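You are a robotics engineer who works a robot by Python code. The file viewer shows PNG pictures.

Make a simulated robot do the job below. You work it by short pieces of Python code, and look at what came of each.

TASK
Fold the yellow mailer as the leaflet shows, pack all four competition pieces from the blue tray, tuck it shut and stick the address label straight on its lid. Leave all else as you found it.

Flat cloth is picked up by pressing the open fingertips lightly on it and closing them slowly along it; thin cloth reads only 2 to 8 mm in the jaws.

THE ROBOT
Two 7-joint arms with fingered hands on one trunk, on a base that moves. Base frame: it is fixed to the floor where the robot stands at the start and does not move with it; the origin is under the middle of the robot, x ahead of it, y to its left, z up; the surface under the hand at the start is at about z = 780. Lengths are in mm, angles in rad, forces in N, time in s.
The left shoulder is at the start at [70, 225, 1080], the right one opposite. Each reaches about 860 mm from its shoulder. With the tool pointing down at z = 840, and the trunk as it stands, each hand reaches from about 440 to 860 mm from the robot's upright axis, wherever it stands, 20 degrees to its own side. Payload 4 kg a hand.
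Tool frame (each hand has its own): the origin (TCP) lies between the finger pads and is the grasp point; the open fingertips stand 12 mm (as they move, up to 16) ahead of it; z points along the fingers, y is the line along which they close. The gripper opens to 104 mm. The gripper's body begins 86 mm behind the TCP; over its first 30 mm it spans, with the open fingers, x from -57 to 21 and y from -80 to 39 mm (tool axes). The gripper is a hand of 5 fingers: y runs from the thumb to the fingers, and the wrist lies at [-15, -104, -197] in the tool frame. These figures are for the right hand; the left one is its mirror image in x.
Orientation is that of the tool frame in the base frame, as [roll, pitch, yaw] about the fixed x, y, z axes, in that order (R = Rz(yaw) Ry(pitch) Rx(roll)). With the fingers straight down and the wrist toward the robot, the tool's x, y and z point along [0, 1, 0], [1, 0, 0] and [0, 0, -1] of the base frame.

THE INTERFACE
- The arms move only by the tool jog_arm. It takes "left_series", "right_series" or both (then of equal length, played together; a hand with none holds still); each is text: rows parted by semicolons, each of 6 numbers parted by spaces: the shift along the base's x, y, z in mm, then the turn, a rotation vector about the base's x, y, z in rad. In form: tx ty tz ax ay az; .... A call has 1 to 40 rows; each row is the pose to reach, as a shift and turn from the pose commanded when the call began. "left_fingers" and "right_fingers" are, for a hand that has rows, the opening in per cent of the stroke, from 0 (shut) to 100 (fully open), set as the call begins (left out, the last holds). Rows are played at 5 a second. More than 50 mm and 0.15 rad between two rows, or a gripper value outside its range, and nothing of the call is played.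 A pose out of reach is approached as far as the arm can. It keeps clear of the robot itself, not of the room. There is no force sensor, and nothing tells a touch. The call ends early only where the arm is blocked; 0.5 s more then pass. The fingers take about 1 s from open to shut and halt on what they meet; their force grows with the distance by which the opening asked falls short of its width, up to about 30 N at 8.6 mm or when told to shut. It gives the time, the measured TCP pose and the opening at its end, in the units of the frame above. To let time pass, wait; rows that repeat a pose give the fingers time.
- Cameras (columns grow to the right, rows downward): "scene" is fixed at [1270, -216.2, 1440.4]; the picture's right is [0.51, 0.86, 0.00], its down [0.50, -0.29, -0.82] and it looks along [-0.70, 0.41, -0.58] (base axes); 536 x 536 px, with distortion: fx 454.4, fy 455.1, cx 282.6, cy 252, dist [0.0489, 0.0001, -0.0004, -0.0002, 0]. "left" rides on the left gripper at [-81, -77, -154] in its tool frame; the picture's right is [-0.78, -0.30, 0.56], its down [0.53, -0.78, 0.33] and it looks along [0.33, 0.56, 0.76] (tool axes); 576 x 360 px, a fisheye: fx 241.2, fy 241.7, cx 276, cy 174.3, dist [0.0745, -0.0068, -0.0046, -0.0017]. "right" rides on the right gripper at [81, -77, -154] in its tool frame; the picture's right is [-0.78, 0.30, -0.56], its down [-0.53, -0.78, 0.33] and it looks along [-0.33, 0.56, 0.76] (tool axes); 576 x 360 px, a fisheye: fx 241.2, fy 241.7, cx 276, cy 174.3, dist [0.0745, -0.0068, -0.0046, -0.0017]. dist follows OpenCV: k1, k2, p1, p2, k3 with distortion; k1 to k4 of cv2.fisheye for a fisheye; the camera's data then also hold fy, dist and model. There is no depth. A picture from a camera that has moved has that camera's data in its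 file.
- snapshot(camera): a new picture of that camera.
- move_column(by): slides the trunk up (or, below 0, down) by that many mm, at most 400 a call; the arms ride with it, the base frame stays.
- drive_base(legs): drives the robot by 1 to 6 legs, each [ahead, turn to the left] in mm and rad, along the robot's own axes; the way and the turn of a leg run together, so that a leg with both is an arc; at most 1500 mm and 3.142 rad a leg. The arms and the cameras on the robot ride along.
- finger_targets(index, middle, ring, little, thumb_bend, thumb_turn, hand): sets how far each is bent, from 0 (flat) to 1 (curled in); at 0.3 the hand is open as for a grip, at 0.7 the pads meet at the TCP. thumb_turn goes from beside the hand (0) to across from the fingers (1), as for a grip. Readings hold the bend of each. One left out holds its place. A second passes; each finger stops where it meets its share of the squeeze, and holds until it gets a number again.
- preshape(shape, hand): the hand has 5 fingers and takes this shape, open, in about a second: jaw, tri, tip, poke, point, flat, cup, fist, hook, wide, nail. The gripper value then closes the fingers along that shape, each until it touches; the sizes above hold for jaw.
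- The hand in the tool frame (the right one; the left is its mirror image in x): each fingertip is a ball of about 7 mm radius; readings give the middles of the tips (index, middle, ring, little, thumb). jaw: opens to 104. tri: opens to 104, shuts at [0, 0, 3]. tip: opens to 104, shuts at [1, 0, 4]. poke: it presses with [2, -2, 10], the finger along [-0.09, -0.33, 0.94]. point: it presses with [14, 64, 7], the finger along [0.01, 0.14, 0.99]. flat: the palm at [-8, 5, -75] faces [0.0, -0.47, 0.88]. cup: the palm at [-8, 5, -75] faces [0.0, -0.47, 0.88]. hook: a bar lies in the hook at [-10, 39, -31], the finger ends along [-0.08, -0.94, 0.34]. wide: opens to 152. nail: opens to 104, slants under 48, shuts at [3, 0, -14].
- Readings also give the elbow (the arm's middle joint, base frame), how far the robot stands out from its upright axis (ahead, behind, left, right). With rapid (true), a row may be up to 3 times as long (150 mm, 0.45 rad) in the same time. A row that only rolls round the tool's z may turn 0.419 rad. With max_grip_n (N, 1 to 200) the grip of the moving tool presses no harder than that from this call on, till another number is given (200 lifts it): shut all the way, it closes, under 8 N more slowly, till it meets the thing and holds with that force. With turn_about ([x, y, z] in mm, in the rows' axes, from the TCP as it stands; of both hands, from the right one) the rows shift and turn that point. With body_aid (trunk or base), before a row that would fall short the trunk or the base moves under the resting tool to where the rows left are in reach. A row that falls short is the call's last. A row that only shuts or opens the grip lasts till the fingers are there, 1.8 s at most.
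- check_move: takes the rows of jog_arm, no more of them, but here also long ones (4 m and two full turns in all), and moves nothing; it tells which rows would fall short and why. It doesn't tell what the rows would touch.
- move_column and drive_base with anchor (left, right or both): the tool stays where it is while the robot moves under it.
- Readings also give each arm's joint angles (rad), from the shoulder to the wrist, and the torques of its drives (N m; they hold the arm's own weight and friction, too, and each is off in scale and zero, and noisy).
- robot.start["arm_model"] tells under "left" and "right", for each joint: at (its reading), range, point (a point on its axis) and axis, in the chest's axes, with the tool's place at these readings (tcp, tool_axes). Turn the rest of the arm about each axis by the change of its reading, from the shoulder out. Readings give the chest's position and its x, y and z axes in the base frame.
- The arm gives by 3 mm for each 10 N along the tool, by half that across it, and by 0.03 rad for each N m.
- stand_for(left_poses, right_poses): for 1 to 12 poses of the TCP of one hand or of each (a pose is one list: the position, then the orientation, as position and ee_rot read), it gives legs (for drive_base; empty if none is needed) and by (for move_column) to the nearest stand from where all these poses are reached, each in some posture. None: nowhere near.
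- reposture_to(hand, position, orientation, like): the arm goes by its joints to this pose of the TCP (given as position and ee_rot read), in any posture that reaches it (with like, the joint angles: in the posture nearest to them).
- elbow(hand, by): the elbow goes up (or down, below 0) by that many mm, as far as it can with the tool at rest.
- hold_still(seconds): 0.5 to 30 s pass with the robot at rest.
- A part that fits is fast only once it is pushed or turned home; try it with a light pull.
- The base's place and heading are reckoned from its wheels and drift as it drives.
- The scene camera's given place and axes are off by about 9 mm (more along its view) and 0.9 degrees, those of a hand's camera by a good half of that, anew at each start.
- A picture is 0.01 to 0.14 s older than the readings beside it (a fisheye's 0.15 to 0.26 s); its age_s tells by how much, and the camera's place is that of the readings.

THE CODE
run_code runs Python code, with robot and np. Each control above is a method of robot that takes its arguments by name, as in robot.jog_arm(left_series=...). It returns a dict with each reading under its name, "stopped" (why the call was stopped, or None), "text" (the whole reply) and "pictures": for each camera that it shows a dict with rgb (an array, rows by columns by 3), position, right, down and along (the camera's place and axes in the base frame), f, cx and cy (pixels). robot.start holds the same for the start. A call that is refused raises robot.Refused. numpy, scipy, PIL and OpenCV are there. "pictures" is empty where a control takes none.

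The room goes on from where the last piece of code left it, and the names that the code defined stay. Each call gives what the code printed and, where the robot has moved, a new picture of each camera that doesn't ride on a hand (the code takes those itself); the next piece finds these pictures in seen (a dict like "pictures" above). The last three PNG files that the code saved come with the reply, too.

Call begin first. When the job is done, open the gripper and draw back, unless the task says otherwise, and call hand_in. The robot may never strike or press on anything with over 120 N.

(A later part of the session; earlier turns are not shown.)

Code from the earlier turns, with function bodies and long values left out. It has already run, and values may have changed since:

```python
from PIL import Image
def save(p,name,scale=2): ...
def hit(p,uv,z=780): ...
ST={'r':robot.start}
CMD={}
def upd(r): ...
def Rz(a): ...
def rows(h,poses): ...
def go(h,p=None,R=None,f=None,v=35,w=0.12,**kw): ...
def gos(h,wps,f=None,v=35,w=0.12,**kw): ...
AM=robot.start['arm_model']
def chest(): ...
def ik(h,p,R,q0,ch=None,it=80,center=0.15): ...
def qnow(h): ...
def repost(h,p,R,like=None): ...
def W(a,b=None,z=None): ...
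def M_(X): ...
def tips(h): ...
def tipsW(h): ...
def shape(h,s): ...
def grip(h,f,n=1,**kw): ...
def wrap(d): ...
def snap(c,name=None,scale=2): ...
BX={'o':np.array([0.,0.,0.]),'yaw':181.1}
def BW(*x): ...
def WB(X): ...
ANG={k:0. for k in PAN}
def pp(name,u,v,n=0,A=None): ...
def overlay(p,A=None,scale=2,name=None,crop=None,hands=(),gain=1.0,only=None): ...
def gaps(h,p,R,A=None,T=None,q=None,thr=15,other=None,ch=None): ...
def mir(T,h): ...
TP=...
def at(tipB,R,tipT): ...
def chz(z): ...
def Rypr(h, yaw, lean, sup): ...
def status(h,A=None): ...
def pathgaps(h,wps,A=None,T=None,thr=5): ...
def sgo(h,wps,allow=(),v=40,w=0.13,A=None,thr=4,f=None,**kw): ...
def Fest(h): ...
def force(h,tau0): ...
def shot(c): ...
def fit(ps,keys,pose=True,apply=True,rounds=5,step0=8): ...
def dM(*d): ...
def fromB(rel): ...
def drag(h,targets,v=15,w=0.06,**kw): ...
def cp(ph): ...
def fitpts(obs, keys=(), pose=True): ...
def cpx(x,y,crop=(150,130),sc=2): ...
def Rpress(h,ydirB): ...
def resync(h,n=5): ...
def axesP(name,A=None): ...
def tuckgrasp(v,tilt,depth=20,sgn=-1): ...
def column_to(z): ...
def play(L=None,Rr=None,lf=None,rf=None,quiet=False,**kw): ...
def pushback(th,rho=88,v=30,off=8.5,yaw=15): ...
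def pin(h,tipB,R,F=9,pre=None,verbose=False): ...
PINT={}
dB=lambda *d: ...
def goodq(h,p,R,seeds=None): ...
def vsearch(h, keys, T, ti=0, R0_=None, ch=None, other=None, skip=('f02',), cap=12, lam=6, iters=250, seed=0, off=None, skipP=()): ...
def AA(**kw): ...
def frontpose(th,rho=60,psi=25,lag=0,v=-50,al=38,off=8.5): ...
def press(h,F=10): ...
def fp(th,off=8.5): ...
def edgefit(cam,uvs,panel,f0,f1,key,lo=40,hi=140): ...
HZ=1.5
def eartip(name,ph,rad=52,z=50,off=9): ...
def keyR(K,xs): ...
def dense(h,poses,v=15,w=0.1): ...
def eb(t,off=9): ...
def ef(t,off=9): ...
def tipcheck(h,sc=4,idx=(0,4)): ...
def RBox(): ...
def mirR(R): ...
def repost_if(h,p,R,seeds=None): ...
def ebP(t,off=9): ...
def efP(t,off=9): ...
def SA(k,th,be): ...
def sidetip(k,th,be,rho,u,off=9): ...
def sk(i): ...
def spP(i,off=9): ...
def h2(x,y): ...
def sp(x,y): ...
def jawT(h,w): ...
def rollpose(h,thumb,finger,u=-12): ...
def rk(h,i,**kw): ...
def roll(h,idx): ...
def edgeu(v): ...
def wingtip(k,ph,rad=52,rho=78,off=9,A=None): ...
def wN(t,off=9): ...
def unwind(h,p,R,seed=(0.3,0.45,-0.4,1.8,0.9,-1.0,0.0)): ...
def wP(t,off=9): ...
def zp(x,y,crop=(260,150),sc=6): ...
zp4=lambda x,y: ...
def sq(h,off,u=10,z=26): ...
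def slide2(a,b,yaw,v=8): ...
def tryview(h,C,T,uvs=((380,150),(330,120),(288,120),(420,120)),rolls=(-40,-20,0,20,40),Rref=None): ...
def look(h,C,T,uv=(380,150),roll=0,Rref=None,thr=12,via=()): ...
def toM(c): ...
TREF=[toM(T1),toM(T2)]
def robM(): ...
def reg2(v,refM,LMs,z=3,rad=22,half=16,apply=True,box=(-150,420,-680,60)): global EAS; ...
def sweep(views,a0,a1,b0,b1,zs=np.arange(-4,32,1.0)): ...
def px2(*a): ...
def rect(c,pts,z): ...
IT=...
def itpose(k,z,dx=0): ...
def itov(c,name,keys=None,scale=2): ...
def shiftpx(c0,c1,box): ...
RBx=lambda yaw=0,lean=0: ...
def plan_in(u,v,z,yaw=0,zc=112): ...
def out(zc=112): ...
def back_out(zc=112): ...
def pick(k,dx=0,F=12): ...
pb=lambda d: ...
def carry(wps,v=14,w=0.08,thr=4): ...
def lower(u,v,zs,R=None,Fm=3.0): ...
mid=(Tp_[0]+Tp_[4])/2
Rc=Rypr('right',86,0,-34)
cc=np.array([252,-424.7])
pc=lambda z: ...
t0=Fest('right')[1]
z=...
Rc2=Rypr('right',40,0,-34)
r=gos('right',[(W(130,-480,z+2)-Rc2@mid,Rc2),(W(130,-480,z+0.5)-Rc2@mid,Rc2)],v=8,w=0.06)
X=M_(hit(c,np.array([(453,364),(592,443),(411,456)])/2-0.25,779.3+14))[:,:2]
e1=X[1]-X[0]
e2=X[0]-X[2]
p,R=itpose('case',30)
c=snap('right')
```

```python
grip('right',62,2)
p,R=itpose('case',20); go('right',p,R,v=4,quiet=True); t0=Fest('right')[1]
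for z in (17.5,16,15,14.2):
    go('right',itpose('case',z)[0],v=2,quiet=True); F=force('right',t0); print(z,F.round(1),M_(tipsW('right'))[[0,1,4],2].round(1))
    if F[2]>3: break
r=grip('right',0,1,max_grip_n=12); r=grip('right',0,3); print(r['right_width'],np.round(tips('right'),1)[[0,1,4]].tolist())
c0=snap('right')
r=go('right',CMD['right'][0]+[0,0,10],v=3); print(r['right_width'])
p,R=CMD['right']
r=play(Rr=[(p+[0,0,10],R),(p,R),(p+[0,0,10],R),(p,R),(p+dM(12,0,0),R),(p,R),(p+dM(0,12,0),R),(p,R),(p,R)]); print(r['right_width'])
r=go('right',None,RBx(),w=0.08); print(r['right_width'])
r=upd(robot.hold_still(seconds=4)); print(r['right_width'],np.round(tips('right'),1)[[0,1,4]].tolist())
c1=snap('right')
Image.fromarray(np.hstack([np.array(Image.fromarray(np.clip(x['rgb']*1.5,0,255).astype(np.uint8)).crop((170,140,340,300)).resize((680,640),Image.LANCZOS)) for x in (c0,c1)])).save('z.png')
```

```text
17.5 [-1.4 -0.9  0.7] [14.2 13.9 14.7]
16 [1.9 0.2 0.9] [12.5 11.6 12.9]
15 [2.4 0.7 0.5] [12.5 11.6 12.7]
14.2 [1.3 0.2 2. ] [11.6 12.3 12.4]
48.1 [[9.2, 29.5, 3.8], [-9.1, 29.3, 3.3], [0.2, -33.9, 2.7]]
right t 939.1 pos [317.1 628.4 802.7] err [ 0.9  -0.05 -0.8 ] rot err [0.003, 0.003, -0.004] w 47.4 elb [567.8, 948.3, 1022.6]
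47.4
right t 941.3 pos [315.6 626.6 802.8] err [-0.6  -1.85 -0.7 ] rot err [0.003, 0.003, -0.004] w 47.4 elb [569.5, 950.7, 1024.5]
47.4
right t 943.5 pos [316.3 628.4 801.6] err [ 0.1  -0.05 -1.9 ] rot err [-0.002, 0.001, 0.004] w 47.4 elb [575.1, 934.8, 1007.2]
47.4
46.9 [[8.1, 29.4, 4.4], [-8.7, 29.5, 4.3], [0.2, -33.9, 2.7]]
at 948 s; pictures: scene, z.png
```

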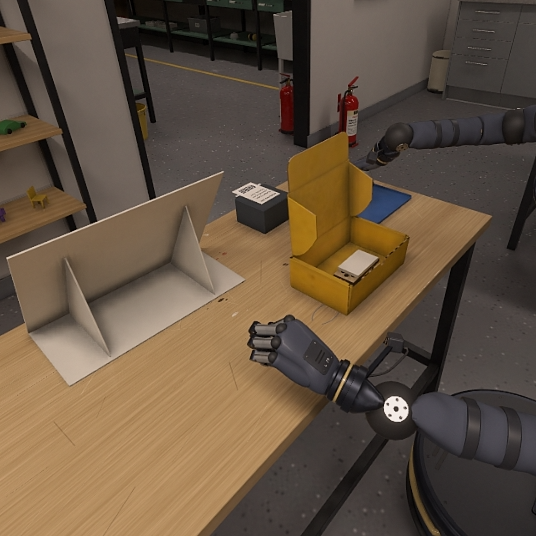

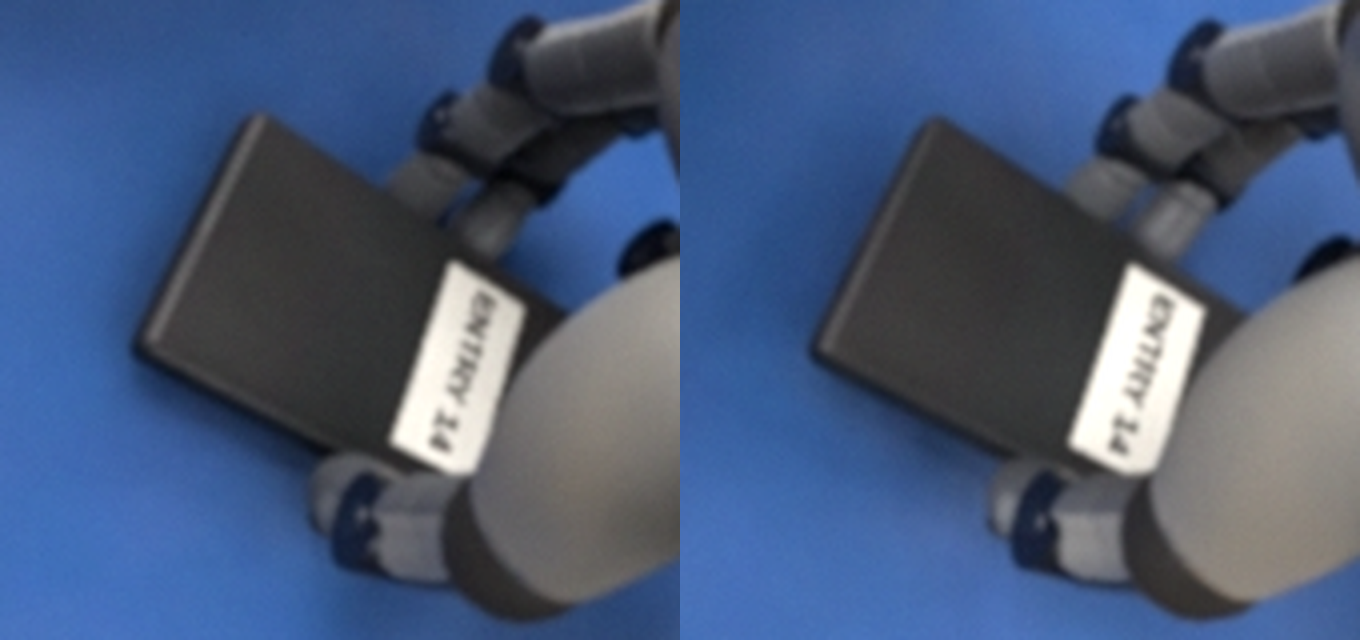

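```python
for k in range(3):
    r=upd(robot.hold_still(seconds=5)); c2=snap('right')
    print(r['right_width'],shiftpx(c1,c2,(262,200,300,258)),shiftpx(c1,c2,(205,165,250,235)),shiftpx(c1,c2,(335,135,380,240)))
print(robot.check_move(right_series=rows('right',[(W(30,-470,45),RBx()),(W(-50,-440,45),RBx()),(BW(-60,-215,112),RBx())]+plan_in(-5,-25,55)[1:]+[(BW(-5,-32,32),RBx())]))['text'][:300])
```

```text
46.7 (array([-0.25,  0.  ]), 1.0) (array([ 0.5, -0.5]), 0.99) (array([0., 0.]), 1.0)
47.2 (array([0.  , 0.25]), 1.0) (array([0.25, 0.  ]), 1.0) (array([0., 0.]), 1.0)
47.8 (array([0.  , 0.75]), 1.0) (array([ 1.  , -0.25]), 0.99) (array([0., 0.]), 1.0)
every row is in reach
right fingertips at the last pose, as now bent (base frame): [[533.0, 389.0, 808.0], [529.0, 405.0, 807.0], [557.0, 429.0, 877.0], [556.0, 441.0, 882.0], [593.0, 413.0, 808.0]]
at 963 s; pictures: scene
```

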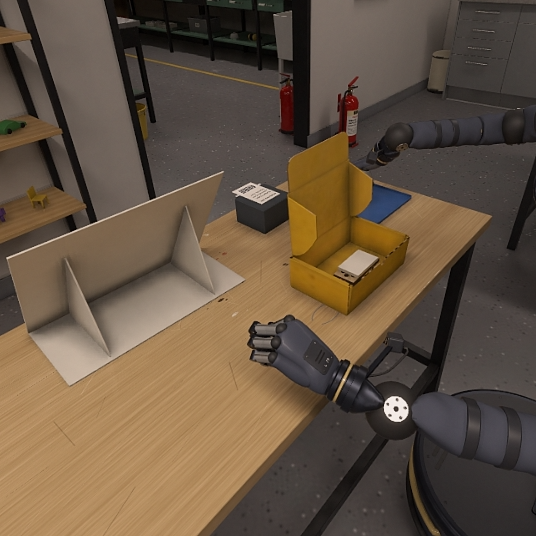

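```python
def carry(wps,v=14,w=0.08,thr=4,tol=2.0):
    w0=ST['r']['right_width']
    for wp in wps:
        r=sgo('right',wp if isinstance(wp,list) else [wp],thr=thr,v=v,w=w,quiet=True)
        if abs(ST['r']['right_width']-w0)>tol: print('WIDTH CHANGED',w0,ST['r']['right_width'],M_(CMD['right'][0])); raise RuntimeError
    print('carried',ST['r']['right_width'])
carry([[(W(100,-480,36),RBx()),(W(-60,-420,38),RBx())]],v=18)
c=snap('right'); sh=shiftpx(c2,c,(262,200,300,258)); print(sh)
assert np.abs(sh[0]).max()<2.5
carry([[(BW(-60,-215,110),RBx())]+plan_in(-5,-25,58)[1:]+[(BW(-5,-32,44),RBx())]],v=18)
robot.hold_still(seconds=0.5)
c=snap('right'); save(c,'c.png',2)
lower(-5,-32,[38,36.5,35,33.5,32,30.5,29])
```

```text
carried 47.6
(array([ 0.25, -0.25]), 0.99)
carried 47.6
36.5 [ 0.  -0.7 -0.1] [ -27.3 -198.9   37.1]
35 [-0.6 -1.8  2.8] [ -27.9 -197.9   36.6]
33.5 [-0.9 -1.7  7.1] [ -28.3 -198.    36.3]
at 974 s; pictures: scene, c.png
```

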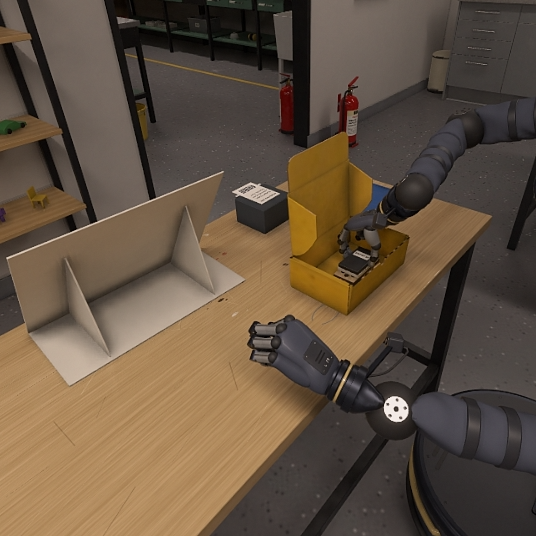

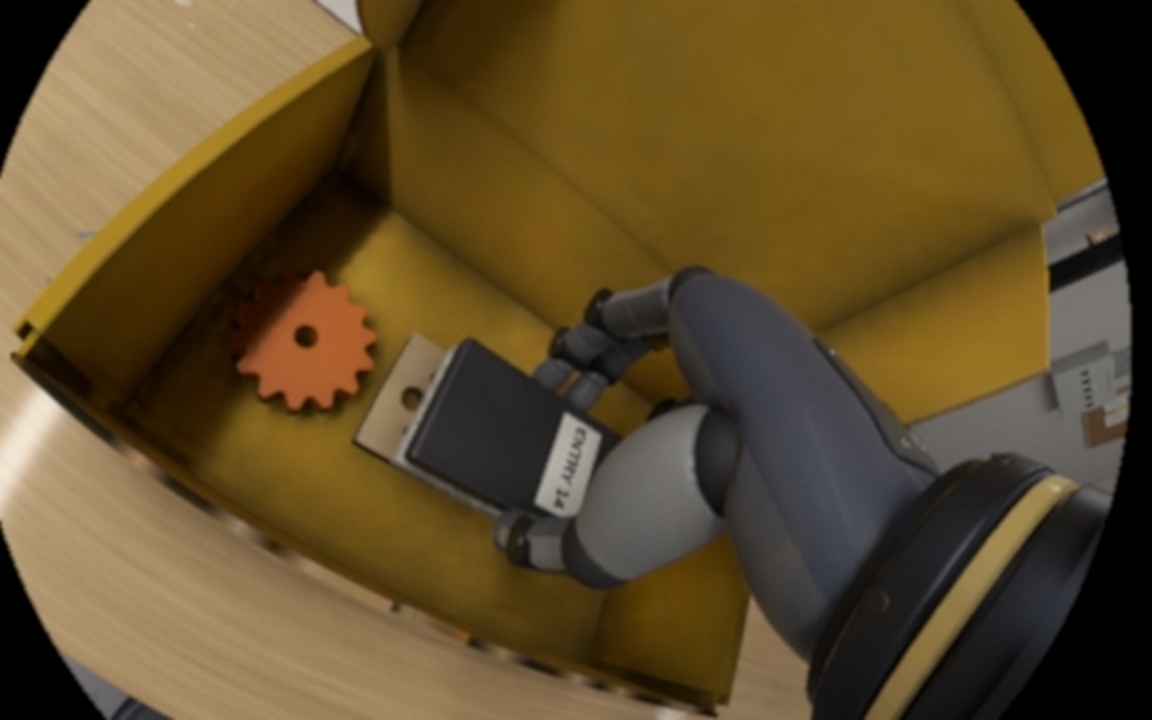

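```python
go('right',BW(-5,-32,35.5),quiet=True)
grip('right',62,4)
sgo('right',[(BW(-5,-32,60),RBx()),(BW(-11,-25,100),RBx()),(BW(-55,-20,112),RBx())],thr=-3,v=15)
robot.hold_still(seconds=0.5)
c=snap('right'); save(c,'c.png',2); CIN=c
sgo('right',back_out(),thr=5,v=30)
c=look('right',(10,-470,290),(150,-480,0),(300,120),40); save(c,'t.png',2); TEMPTY=toM(c)
reg2(c,TREF[0],[(28,-358),(328,-380),(310,-628),(245,-315),(170,-15)],apply=False)
s=shot('scene'); fit([s],['lid'],step0=3); overlay(s,name='o.png',crop=(240,100,460,340),scale=4)
```

```text
right t 978.7 pos [611.1 403.8 890.4] err [ 0.94 -0.86 -0.9 ] rot err [0.002, 0.002, -0.001] w 64.3 elb [554.1, 711.6, 1071.4]
right t 982.2 pos [430.6 624.7 878.9] err [ 1.62 -1.32 -0.4 ] rot err [0.003, -0.002, 0.002] w 64.3 elb [556.7, 975.5, 1102.8]
(28, -358) 0.99 0.0 0.5
(328, -380) 1.0 0.0 1.0
(310, -628) 1.0 0.5 0.5
(245, -315) 1.0 0.0 1.5
(170, -15) 0.99 -1.0 0.0
reg 5 0.13171609479128016 [-0.88  0.2 ] [0.2 0.  0.4 0.8 0.6]
fit {'lid': 1.2} [ -20.1 -167.2    0. ] 355.9
at 985 s; pictures: scene, c.png, t.png, o.png
```

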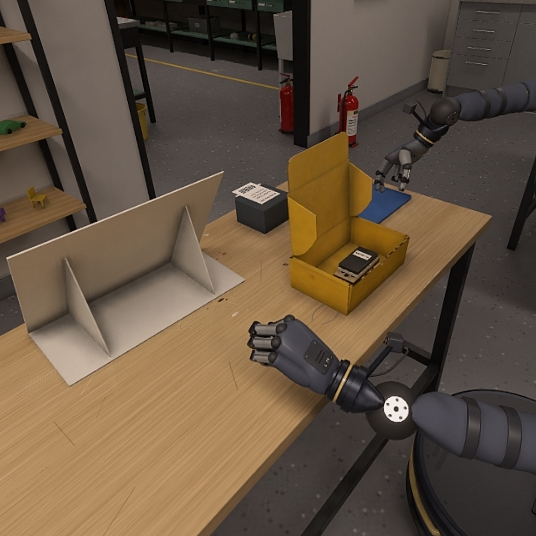

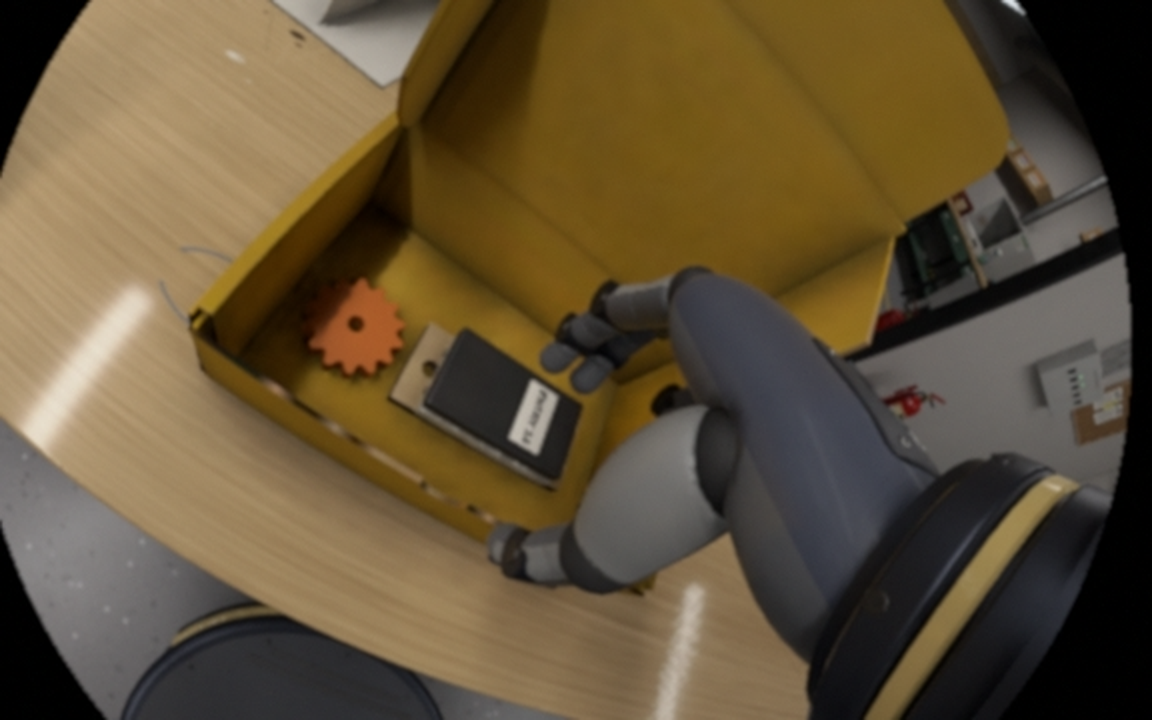

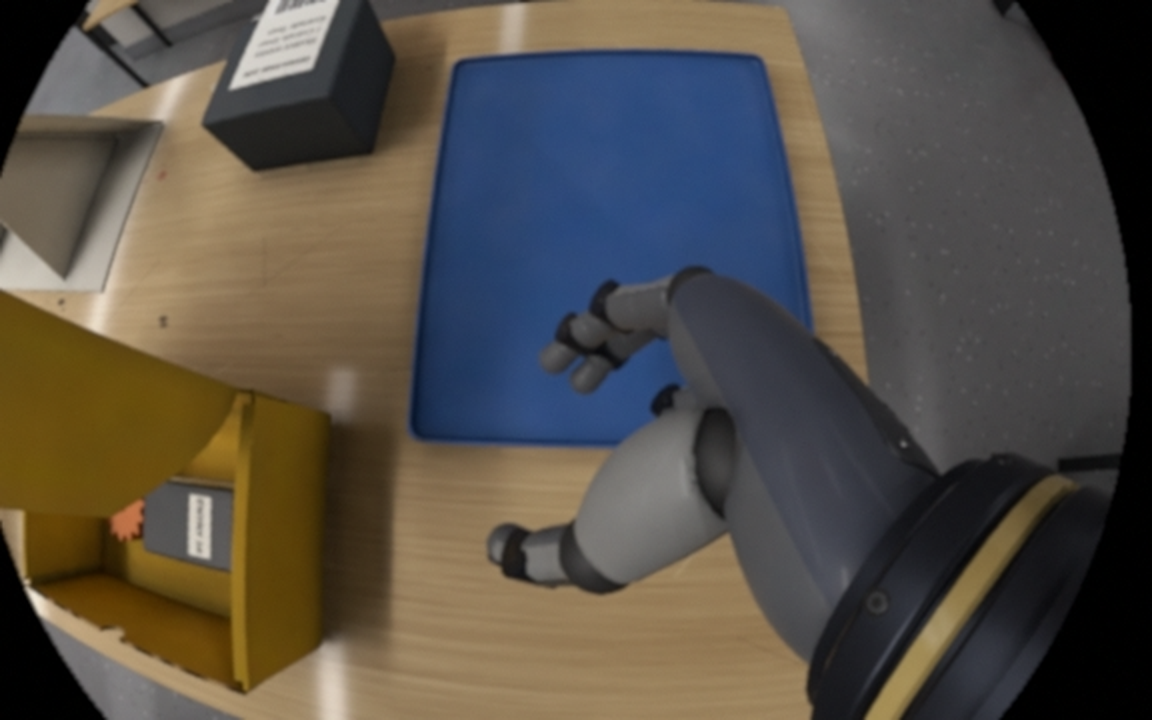

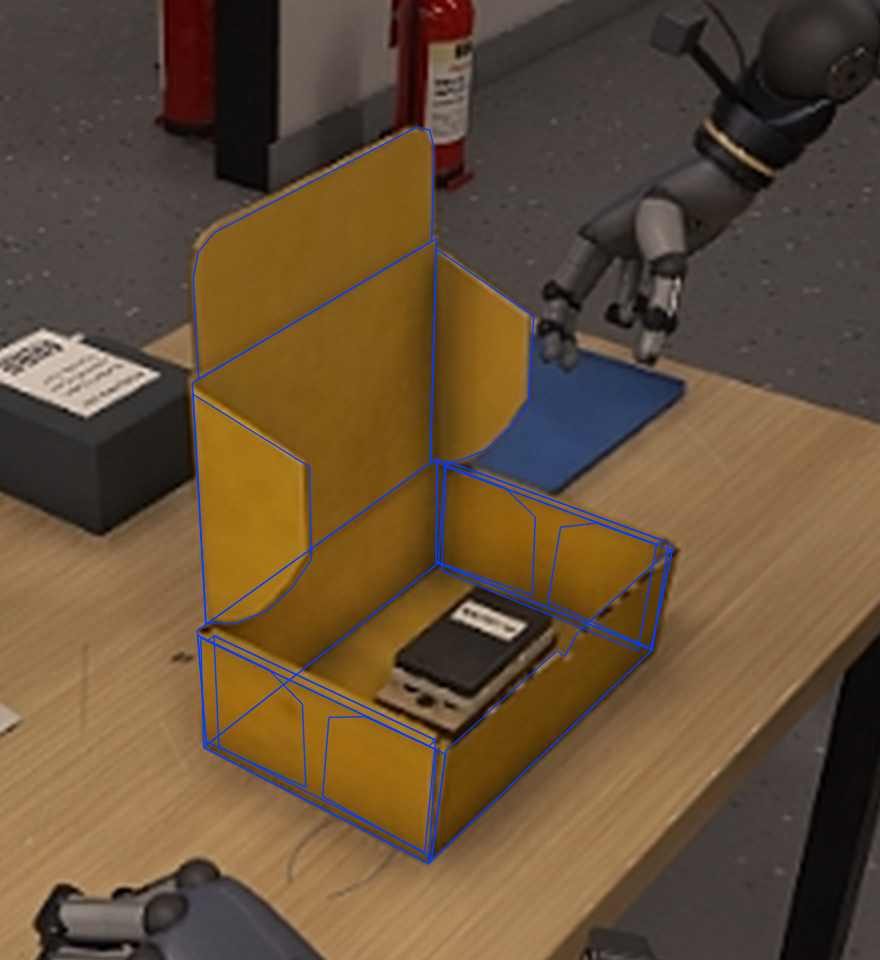

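```python
def Rb_(h,yaw,lean,sup): return Rz(wrap(BX['yaw']))@Rypr(h,yaw,lean,sup)
def chAt(back,z):
    cp,cR=chest(); cp=cp-cR[:,0]*back; cp[2]=z; return cp,cR
def tk(th,v,sup,l0=8,l1=-12,r=56,A0=None,h='left'):
    A=dict(ANG if A0 is None else A0); A['tuck']=th
    tilt=A['back']+A['lid']-90+th
    R=Rb_(h,0,tilt+l0+(l1-l0)*th/102,sup)
    return BW(pp('tuck',306.5+r,v,1.5,A))-R@np.array([0,0,3.5]),R,A
T0L=mir([[9,7,4],[-9,7,4],[-25,-7.4,-55],[-36,-9,-63],[0,-8,3]],'left')
def evalpath(h,poses,ch,T,q0=None,skip=(),thr=15):
    best=None
    for qs in ([q0] if q0 is not None else [np.array([0.3,0.45,-0.4,1.8,0.9,-1.0,0.0]),np.array([0.9,0.9,-1.0,1.6,0.5,-1.2,0.5]),np.array([0.1,0.6,-0.3,2.0,0.0,-1.0,0.5])]):
        q=qs; E=0;Mg=9;G={};Q=[]
        for P_ in poses:
            p,R=P_[:2]; A=P_[2] if len(P_)>2 else None
            q,e,pts,m=ik(h,p,R,q,ch,it=50); E=max(E,e); Mg=min(Mg,m); Q.append(q)
            for k,g in gaps(h,p,R,A,T,q,thr,None,ch).items():
                if k not in skip and (k not in G or g[-1]<G[k][-1]): G[k]=g
        r=(round(E,1),round(Mg,2),G,Q)
        if best is None or (r[0]>1,-r[1])<(best[0]>1,-best[1]): best=r
    return best
for back in (0,100):
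  for zc in (1200,1330):
    for v,sup in ((0,0),(0,25),(0,45),(-30,45)):
        r=evalpath('left',[tk(t,v,sup) for t in (0,25,50,75,102)],chAt(back,zc),T0L,skip=('tuck',))
        print(back,zc,v,sup,r[:3],r[3][0].round(1),r[3][-1].round(1))
```

```text
0 1200 0 0 (np.float64(0.0), np.float64(0.03), {}) [ 1.2  0.7 -0.9  2.1  0.8 -1.7  1. ] [ 0.4  0.8 -1.2  2.  -1.7 -1.3  2. ]
0 1200 0 25 (np.float64(0.0), np.float64(0.1), {}) [ 0.8  0.7 -0.4  2.1  0.9 -1.5  0.9] [-0.2  0.1 -0.   2.  -0.4  0.6  0.7]
0 1200 0 45 (np.float64(0.0), np.float64(0.28), {'front': ('fore', 9.7), 'fearP': ('fore', 11.5), 'sideP': ('fore', 9.8), 'spineP': ('fore', 11.9)}) [ 0.6  0.6 -0.2  2.   1.1 -1.3  0.8] [ 0.2  0.9 -0.8  1.8  0.7  0.9  0.2]
0 1200 -30 45 (np.float64(0.0), np.float64(0.26), {'front': ('fore', -1.6), 'fearP': ('fore', 0.7), 'sideP': ('fore', 0.2), 'spineP': ('fore', 2.7), 'innerP': ('fore', 3.3)}) [ 0.6  0.5 -0.2  2.   1.  -1.3  0.9] [ 0.1  0.8 -0.7  1.8  0.6  0.8  0.2]
0 1330 0 0 (np.float64(0.0), np.float64(0.26), {}) [ 0.6  0.5 -0.6  2.   0.3 -1.6  0.7] [ 0.1  0.6 -1.1  1.5 -2.  -1.3  2.3]
0 1330 0 25 (np.float64(0.0), np.float64(0.33), {}) [ 0.4  0.5 -0.3  2.   0.6 -1.3  0.7] [-0.2  0.3 -0.2  1.5  0.   0.9  0.3]
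0 1330 0 45 (np.float64(0.0), np.float64(0.49), {'front': ('fore', 9.7), 'fearP': ('fore', 11.5), 'sideP': ('fore', 9.8), 'spineP': ('fore', 12.0)}) [ 0.5  0.9 -0.7  1.9  1.1 -0.6  0.9] [ 0.   0.5 -0.5  1.3  0.1  1.1  0.5]
0 1330 -30 45 (np.float64(0.0), np.float64(0.47), {'front': ('fore', -1.6), 'fearP': ('fore', 0.7), 'sideP': ('fore', 0.2), 'spineP': ('fore', 2.7), 'innerP': ('fore', 3.3)}) [ 0.3  0.4 -0.2  1.9  0.9 -1.1  0.6] [ 0.3  0.7 -1.   1.4  0.6  1.2  0.2]
100 1200 0 0 (np.float64(0.0), np.float64(0.36), {}) [ 1.1  0.4 -0.7  1.6  0.6 -1.6  0.7] [ 0.4  0.6 -0.9  1.7 -1.7 -1.   2.1]
100 1200 0 25 (np.float64(0.0), np.float64(0.43), {}) [ 0.9  0.5 -0.4  1.7  0.8 -1.4  0.7] [ 0.1  0.3 -0.2  1.7 -0.1  0.5  0.5]
100 1200 0 45 (np.float64(0.0), np.float64(0.62), {'front': ('fore', 9.7), 'fearP': ('fore', 11.5), 'sideP': ('fore', 9.8), 'spineP': ('fore', 11.9)}) [ 0.9  0.7 -0.6  1.6  1.3 -1.   0.8] [ 0.5  0.8 -0.9  1.5  0.6  0.9  0.4]
100 1200 -30 45 (np.float64(0.0), np.float64(0.6), {'front': ('fore', -1.6), 'fearP': ('fore', 0.7), 'sideP': ('fore', 0.2), 'spineP': ('fore', 2.7), 'innerP': ('fore', 3.3)}) [ 0.8  0.4 -0.3  1.6  1.  -1.3  0.7] [ 0.6  0.8 -1.   1.5  0.8  0.9  0.2]
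100 1330 0 0 (np.float64(0.0), np.float64(0.57), {}) [ 1.   0.6 -1.   1.6  0.5 -1.3  0.9] [ 0.4  0.5 -1.2  1.3 -1.8 -1.3  2.4]
100 1330 0 25 (np.float64(0.0), np.float64(0.66), {}) [ 0.6  0.4 -0.3  1.6  0.7 -1.2  0.5] [ 0.2  0.3 -0.4  1.2  0.2  1.   0.2]
100 1330 0 45 (np.float64(0.0), np.float64(0.71), {'front': ('fore', 9.7), 'fearP': ('fore', 11.5), 'sideP': ('fore', 9.8), 'spineP': ('fore', 11.9)}) [ 0.7  0.7 -0.7  1.5  1.3 -0.7  0.6] [ 0.6  0.6 -1.2  0.9  0.7  1.3  0.3]
100 1330 -30 45 (np.float64(0.0), np.float64(0.79), {'front': ('fore', -1.6), 'fearP': ('fore', 0.7), 'sideP': ('fore', 0.2), 'spineP': ('fore', 2.8), 'innerP': ('fore', 3.3)}) [ 0.7  0.7 -0.7  1.5  1.2 -0.7  0.7] [ 0.5  0.5 -1.   1.   0.5  1.2  0.4]
at 985 s; pictures: none, as the robot has not moved
```

```python
TPL=mir(TP['poke'],'left'); TPR=np.array(TP['poke'])
def clA(phi,th):
    A=dict(ANG); A['lid']=180-A['back']-phi; A['tuck']=th; return A
def cl(phi,th,lean,v=-10,r=38,yaw=25,sup=0,off=8.0):
    A=clA(phi,th); R=Rb_('left',yaw,lean,sup)
    return BW(pp('tuck',306.5+r,v,-1.5-off,A))-R@TPL[0],R,A
print('inner side check',pp('tuck',340,0,5,clA(90,0)),pp('tuck',340,0,0,clA(90,0)),pp('tuck',340,0,-5,clA(90,0)),HZ)
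seq=[(90,62,15),(75,72,20),(60,82,28),(45,92,38),(35,100,46),(25,100,52),(18,98,55)]
for back in (0,100):
  for zc in (1250,1330,1400):
    for yaw in (15,35):
        r=evalpath('left',[cl(*x,yaw=yaw) for x in seq],chAt(back,zc),TPL,skip=())
        print(back,zc,yaw,r[:3],r[3][0].round(1),r[3][-1].round(1))
Rpin=Rb_('right',80,48,0)
for zc in (1250,1330,1400):
    r=evalpath('right',[at((-15,-120.5,88.5),Rpin,TPR[0])],chAt(0,zc),TPR); print(zc,r[:3],r[3][0].round(1))
for x in seq: print(x,pp('tuck',379.5,0,0,clA(*x[:2])).round(1),WB(cl(*x)[0]).round(1))
```

```text
inner side check [ 77.01   0.   263.87] [ 82.01   0.   263.87] [ 87.01   0.   263.87] 1.5
0 1250 15 (np.float64(22.0), np.float64(0.02), {'tuck': ('f02', 1.3), 'front': ('f02', 4.9)}) [ 0.5  0.6 -0.5  2.3  0.5 -1.5  0.6] [-0.7 -0.  -0.   2.1 -0.9  0.4  0.8]
0 1250 35 (np.float64(0.0), np.float64(0.09), {'tuck': ('f02', 1.3), 'lid': ('f21', 11.3), 'front': ('f02', 4.9)}) [ 0.5  0.7 -0.4  2.2  0.8 -1.3  0.2] [-0.5  0.8 -0.4  2.   0.4  0.4  0. ]
0 1330 15 (np.float64(0.0), np.float64(0.17), {'tuck': ('f02', 1.3), 'front': ('f02', 4.9)}) [ 0.3  0.5 -0.4  2.2  0.3 -1.3  0.4] [-0.6  0.  -0.1  1.7 -0.4  0.5  0.4]
0 1330 35 (np.float64(0.0), np.float64(0.26), {'tuck': ('f02', 1.3), 'lid': ('f21', 11.3), 'front': ('f02', 4.9)}) [ 0.3  0.6 -0.4  2.1  0.7 -1.1  0.1] [-0.3  0.7 -0.7  1.7  0.5  0.6 -0.1]
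0 1400 15 (np.float64(0.0), np.float64(0.35), {'tuck': ('f02', 1.3), 'front': ('f02', 4.9)}) [ 0.1  0.4 -0.4  2.1  0.2 -1.1  0.3] [-0.5  0.1 -0.1  1.4 -0.2  0.7  0.2]
0 1400 35 (np.float64(0.0), np.float64(0.43), {'tuck': ('f02', 1.3), 'lid': ('f21', 11.3), 'front': ('f02', 4.9)}) [ 0.2  0.6 -0.4  2.   0.7 -1.  -0. ] [-0.1  0.7 -0.9  1.4  0.5  0.8 -0.1]
100 1250 15 (np.float64(0.0), np.float64(0.29), {'tuck': ('f02', 1.3), 'front': ('f02', 4.9)}) [ 0.7  0.5 -0.5  1.9  0.5 -1.4  0.4] [-0.4  0.2 -0.1  1.9 -0.6  0.1  0.7]
100 1250 35 (np.float64(0.0), np.float64(0.4), {'tuck': ('f02', 1.3), 'lid': ('f21', 11.3), 'front': ('f02', 4.9)}) [ 0.7  0.5 -0.5  1.8  0.9 -1.2 -0. ] [-0.   0.8 -0.7  1.8  0.8  0.4 -0.1]
100 1330 15 (np.float64(0.0), np.float64(0.44), {'tuck': ('f02', 1.3), 'front': ('f02', 4.9)}) [ 0.5  0.4 -0.5  1.8  0.4 -1.2  0.3] [-0.3  0.1 -0.1  1.6 -0.3  0.4  0.4]
100 1330 35 (np.float64(0.0), np.float64(0.55), {'tuck': ('f02', 1.3), 'lid': ('f21', 11.3), 'front': ('f02', 4.9)}) [ 0.6  0.5 -0.5  1.7  0.8 -1.1 -0.1] [ 0.2  0.8 -1.   1.5  0.8  0.6 -0.1]
100 1400 15 (np.float64(0.0), np.float64(0.51), {'tuck': ('f02', 1.3), 'front': ('f02', 4.9)}) [ 0.4  0.4 -0.4  1.7  0.3 -1.   0.3] [-0.2  0.1 -0.2  1.3 -0.2  0.6  0.2]
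100 1400 35 (np.float64(0.0), np.float64(0.73), {'tuck': ('f02', 1.3), 'lid': ('f21', 11.3), 'front': ('f02', 4.9)}) [ 0.5  0.5 -0.5  1.6  0.8 -0.9 -0.2] [ 0.3  0.6 -1.2  1.1  0.8  0.9 -0.1]
1250 (np.float64(0.0), np.float64(0.83), {'fearN': ('f02', 10.3), 'sideN': ('f02', 0.8), 'spineN': ('f02', 0.8), 'innerN': ('f02', 2.3)}) [ 0.9  0.7 -1.7  1.6  0.4  0.5  0.5]
1330 (np.float64(0.0), np.float64(0.93), {'fearN': ('f02', 10.3), 'sideN': ('f02', 0.8), 'spineN': ('f02', 0.8), 'innerN': ('f02', 2.3)}) [ 0.8  0.5 -1.6  1.3  0.2  0.7  0.6]
1400 (np.float64(0.0), np.float64(0.77), {'fearN': ('f02', 10.3), 'sideN': ('f02', 0.8), 'spineN': ('f02', 0.8), 'innerN': ('f02', 2.3)}) [ 0.7  0.4 -1.7  0.9  0.3  0.9  0.5]
(90, 62, 15) [ 17.6   0.  264.6] [ 52.4  -7.7 259.9]
(75, 72, 20) [-29.6   0.  229.1] [  5.1  -7.6 240. ]
(60, 82, 28) [-60.4   0.  183. ] [-32.7  -7.4 207.9]
(45, 92, 38) [-73.5   0.  133.2] [-58.1  -7.2 167.8]
(35, 100, 46) [-71.3   0.  100.5] [-67.   -7.  138.3]
(25, 100, 52) [-72.4   0.   73.5] [-74.5  -6.9 111.6]
(18, 98, 55) [-72.9   0.   55.2] [-78.3  -6.9  93. ]
at 985 s; pictures: none, as the robot has not moved
```

```python
def tk(th,v=0,sup=35,l0=5,l1=-22,r=56,A0=None,h='left',back=0):
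    A=dict(ANG if A0 is None else A0); A['tuck']=th
    tilt=A['back']+A['lid']-90+th
    R=Rb_(h,0,tilt+l0+(l1-l0)*th/100,sup)
    return BW(pp('tuck',306.5+r,v,0,A))-R@np.array([0,0,3.5+back]),R,A
shape('right','poke'); shape('left','tri')
column_to(1370)
r=evalpath('left',[tk(t) for t in (0,25,50,75,100)],chest(),T0L,skip=('tuck',),thr=40); print(r[:3],[q.round(1) for q in r[3]])
qA=r[3][0]
p,R=at((-15,-120.5,88.5),Rpin,TPR[0])
sgo('right',[(p+dB(-30,-110,130),Rpin)],thr=15)
status('right'); status('left')
p0,R0_,_=tk(0,back=110)
print(pathgaps('left',[(p0,R0_)],thr=30),robot.check_move(left_series=rows('left',[(p0,R0_)]))['text'][:300])
```

```text
column [973.6, 631.4, 1365.5] None [array([ 1.4,  0.2, -1. ]), array([ 0.9,  0.7, -1.5])]
(np.float64(0.0), np.float64(0.47), {'wingP': ('f32', 37.8)}) [array([ 0.3,  0.5, -0.2,  1.9,  0.8, -1.2,  0.6]), array([ 0. ,  0.5, -0.2,  2. ,  0.7, -0.8,  0.4]), array([-0.2,  0.6, -0.2,  2. ,  0.8, -0.2,  0.2]), array([-0.1,  0.7, -0.5,  1.8,  0.8,  0.4,  0.1]), array([ 0. ,  0.6, -0.7,  1.5,  0.6,  0.9,  0.1])]
right t 994.1 pos [551.5 609.6 999.1] err [ 1.61  0.37 -0.74] rot err [-0.0, 0.006, 0.001] w 0.0 elb [646.5, 1053.5, 1226.7]
right tipB [ -45.8 -230.2  218.5] thumbB [ -56.6 -264.3  245. ] q [ 0.81  0.97 -1.59  1.69  0.12  0.66  0.72] elb [-307. -791.  447.] {}
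left tipB [-53.3 398.7 427.7] thumbB [-102.   381.2  320.5] q [-0.69  0.42  0.79  1.98 -0.25  0.28  1.18] elb [-577.   88.  349.] {}
{} every row is in reach
left fingertips at the last pose, as now bent (base frame): [[440.0, 284.0, 1164.0], [442.0, 270.0, 1152.0], [519.0, 239.0, 1189.0], [523.0, 227.0, 1187.0], [556.0, 303.0, 1154.0]]
at 994 s; pictures: scene
```

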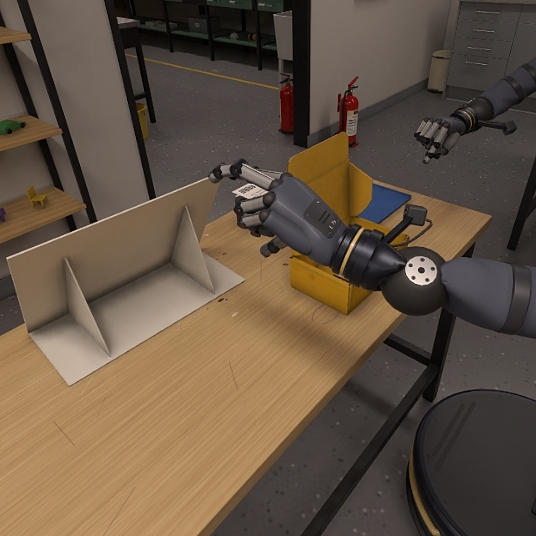

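```python
sgo('right',[(p+dB(0,-20,60),Rpin),(p+dB(0,0,22),Rpin)],thr=5,v=20)
robot.hold_still(seconds=0.5)
c=snap('right'); overlay(c,name='c.png',only=['floor','front','back','sideN','innerN','innerP','wingN','wingP','lid','tuck'],gain=1.2); status('right')
```

```text
right t 996.3 pos [546.9 494.3 891.4] err [ 0.28 -0.96 -0.44] rot err [0.001, 0.004, 0.002] w 0.0 elb [636.1, 926.4, 1135.7]
right tipB [ -14.2 -119.3  110.8] thumbB [ -24.9 -153.3  137.3] q [ 0.69  0.51 -1.56  1.2   0.1   0.7   0.63] elb [-259. -673.  356.] {}
at 997 s; pictures: scene, c.png
```

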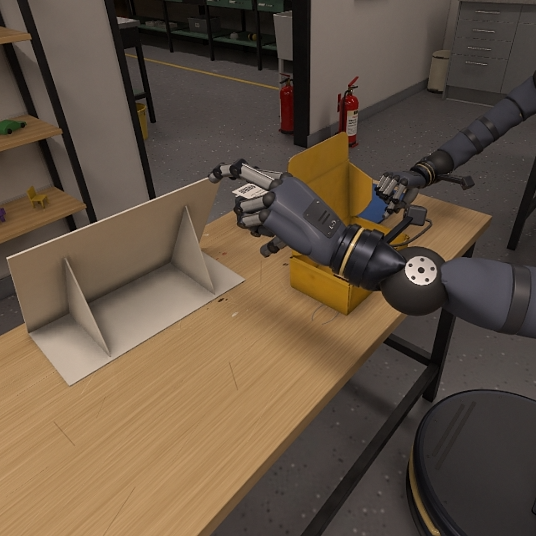

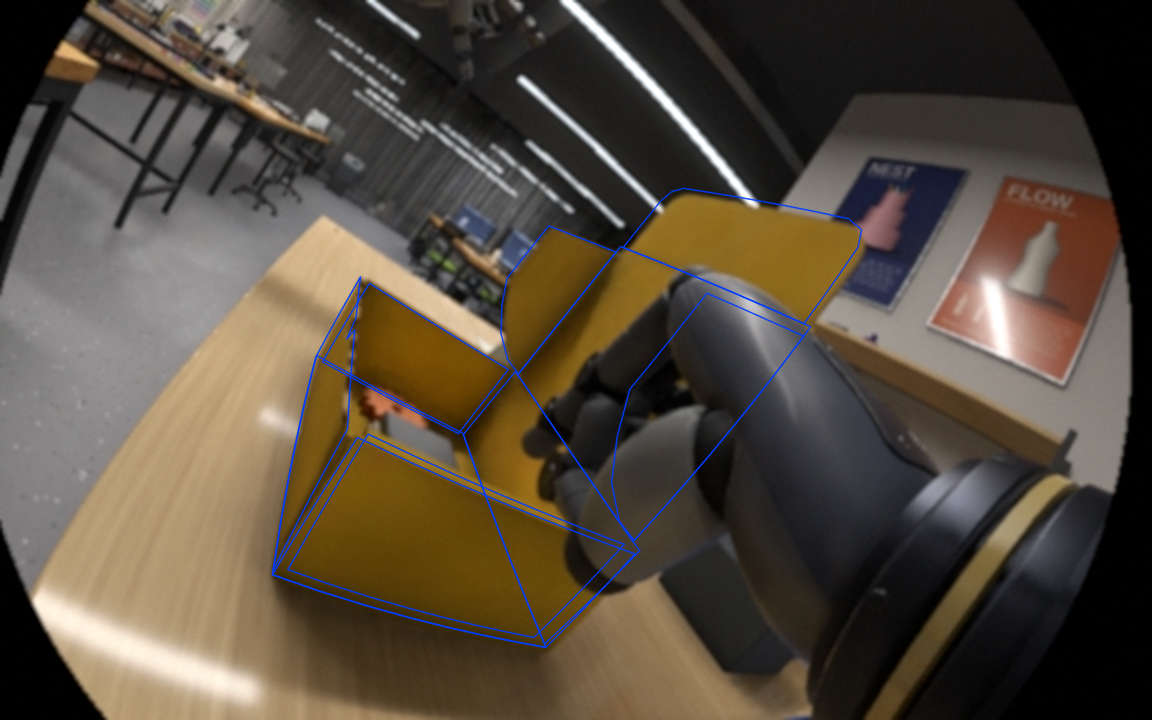

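```python
go('right',p+dB(0,-0.5,6),v=4,quiet=True); PINT['right']=Fest('right')[1]
for k in range(9):
    go('right',CMD['right'][0]-[0,0,1.6],quiet=True); F=force('right',PINT['right']); print(F.round(1),WB(tipsW('right')[0]).round(1))
    if F[2]>6: break
p0,R0_,_=tk(0,back=110)
sgo('left',[(p0,R0_)],thr=15,f=30)
sgo('left',[tk(0,back=45)[:2]],thr=8,v=20)
robot.hold_still(seconds=0.5)
c=snap('left'); overlay(c,name='c.png',only=['floor','front','back','innerN','innerP','wingN','wingP','lid','tuck'],gain=1.2); status('left')
s=shot('scene'); overlay(s,name='o.png',crop=(220,60,460,340),scale=4,hands=('left',))
```

```text
[ 0.8  1.  -0.6] [ -14.3 -120.6   93.1]
[ 0.6  0.9 -0.3] [ -15.1 -120.8   93.1]
[-0.7  0.1  0. ] [ -14.5 -120.4   89. ]
[ 1.5  2.5 -0.9] [ -16.3 -120.3   88.3]
[0.4 0.8 1.3] [ -16.6 -119.6   88.7]
[1.8 2.3 2.1] [ -17.3 -120.7   87.8]
[0.7 1.5 5.3] [ -17.  -119.3   85.7]
[-0.9 -0.2  8.4] [ -16.6 -118.    85.2]
left t 1006.4 pos [ 496.8  289.4 1159.5] err [1.18 0.84 1.11] rot err [0.002, 0.001, 0.005] w 30.1 elb [872.7, 103.4, 1486.7]
left t 1007.9 pos [ 486.6  325.3 1104.9] err [ 2.42  1.15 -0.32] rot err [0.003, -0.002, 0.0] w 30.1 elb [842.4, 97.2, 1430.3]
left tipB [107.6  18.7 329.2] thumbB [ 60.8  25.7 322.4] q [-1.18  2.19  0.66  1.94  0.35 -0.2   2.2 ] elb [-203.  179.  651.] {}
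at 1008 s; pictures: scene, c.png, o.png
```

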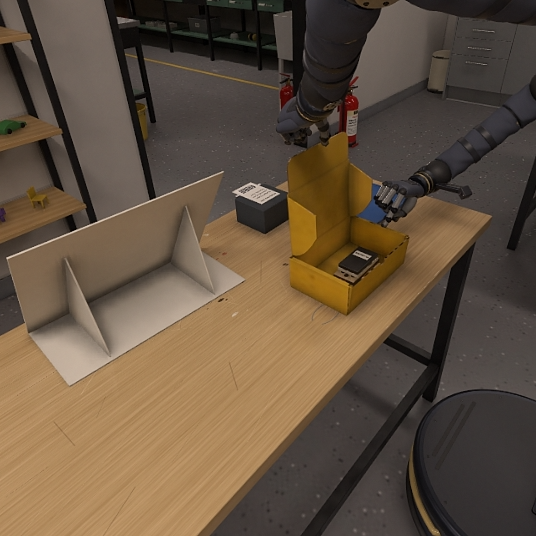

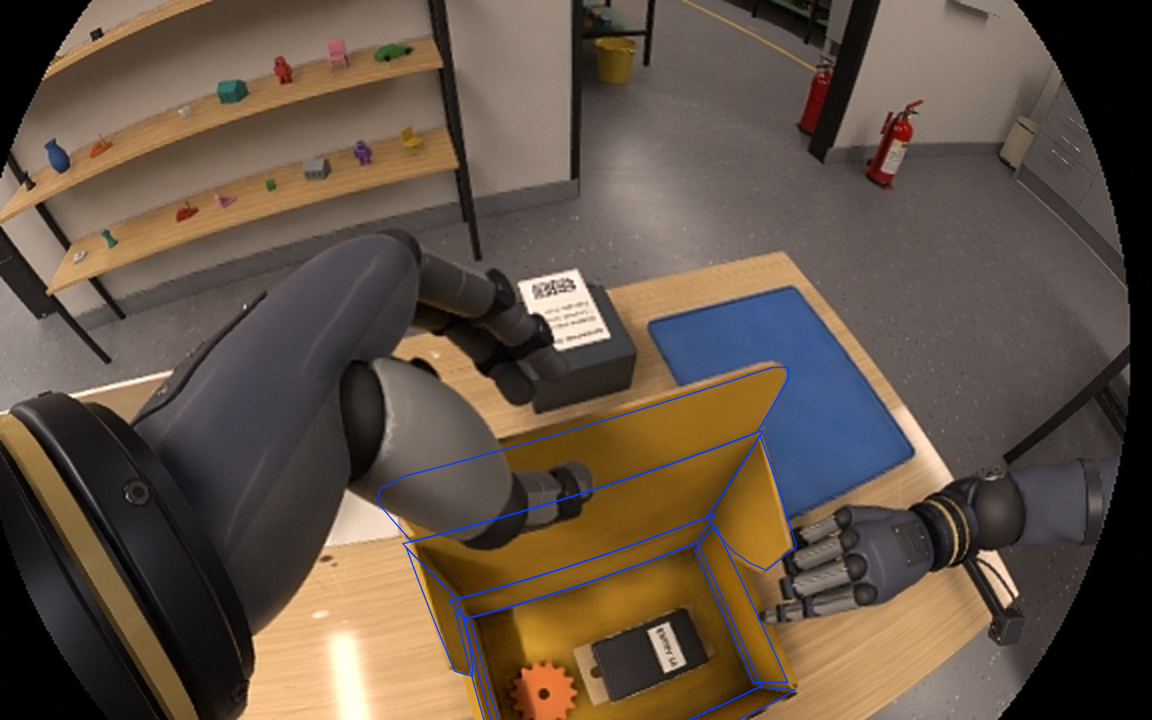

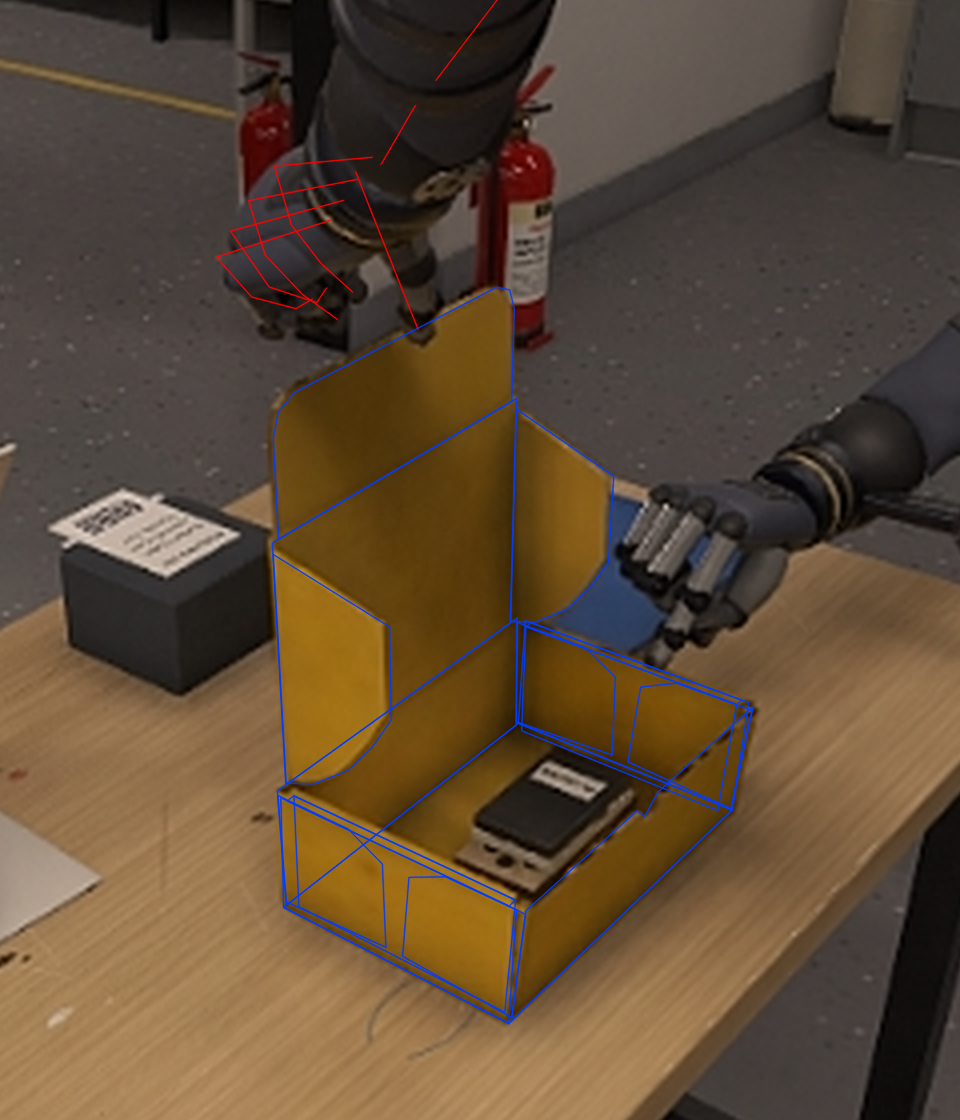

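```python
ANG['lid']=0.4
poses=[tk(0)[:2]]+[tk(t)[:2] for t in range(10,101,10)]
print(robot.check_move(left_series=rows('left',poses))['text'][:900])
r=evalpath('left',[tk(t) for t in (0,25,50,75,100)],chest(),T0L,q0=qnow('left'),skip=('tuck',),thr=40); print(r[:3],[q.round(1) for q in r[3]])
print(AM['left']['range'])
```

```text
left hand would fall short: row 1, 2, 3, 4, 5, 6, 7, 8, 9, 10, 11 (row 1: joint 1, 7 at its end (1 is at the shoulder); short by 12.0 mm and 0.0 rad; another posture of the arm reaches the last pose; with body_aid the robot looks for a place from which the rows are in reach)
left fingertips at the last pose, as now bent (base frame): [[529.0, 371.0, 1025.0], [523.0, 354.0, 1022.0], [579.0, 319.0, 1004.0], [581.0, 306.0, 1003.0], [538.0, 365.0, 979.0]]
(np.float64(491.4), np.float64(0.02), {'wingP': ('f32', 37.8)}) [array([-1.1,  2.3,  0.6,  1.9, -0.1, -0.3,  2.7]), array([-1.1,  2.3,  0.5,  2.1, -0.7, -0.7,  3. ]), array([-1.1,  2.5,  0.3,  2.1, -0.9, -1.4,  3. ]), array([-1.1,  2.5,  0.2,  2. , -1.1, -1.9,  2.9]), array([-1.1,  2.5,  0.3,  1.9, -1.4, -2. ,  2.6])]
[[-1.15192, 2.96706], [-0.40143, 2.56563], [-2.56563, 2.56563], [0.03491, 2.51327], [-2.86234, 2.86234], [-2.00713, 2.00713], [-3.00197, 3.00197]]
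at 1008 s; pictures: scene
```

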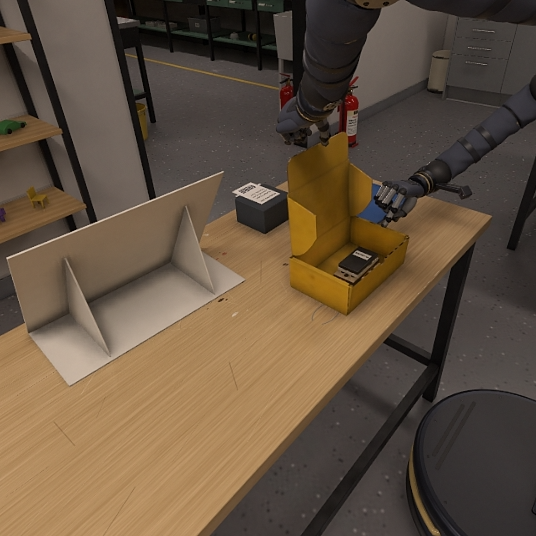

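```python
go('right',p+dB(0,-1,20),v=6,quiet=True)
pa=W(-10,110,460); Ra=tk(0)[1]
sgo('left',[tk(0,back=110)[:2],(pa,Ra)],thr=15)
q,e,pts,m=ik('left',pa,Ra,qA); print(q,e,m,M_(pts[3]))
repost('left',pa,Ra,q)
status('left')
print(robot.check_move(left_series=rows('left',[tk(0,back=110)[:2]]+poses))['text'][:500])
```

```text
left t 1012.1 pos [ 638.8  104.6 1237.2] err [ 1.79  0.04 -2.1 ] rot err [-0.0, 0.003, -0.001] w 30.1 elb [1001.1, 130.8, 1559.1]
[-0.11  1.16  0.57  1.79  1.73 -1.33  0.25] 3.1145704552017214e-13 0.674893689407154 [-386.82  236.66  466.3 ]
left [635.7, 104.8, 1239.9] [-0.257, 1.239, 0.63, 1.787, 1.812, -1.236, 0.223] [1045.6, 91.3, 1273.9]
left tipB [ 14.6 268.  463.9] thumbB [-32.2 275.2 457.7] q [-0.26  1.24  0.63  1.79  1.81 -1.24  0.22] elb [-395.  247.  495.] {}
every row is in reach
left fingertips at the last pose, as now bent (base frame): [[528.0, 371.0, 1025.0], [522.0, 354.0, 1022.0], [578.0, 319.0, 1004.0], [580.0, 306.0, 1002.0], [537.0, 365.0, 979.0]]
at 1016 s; pictures: scene
```

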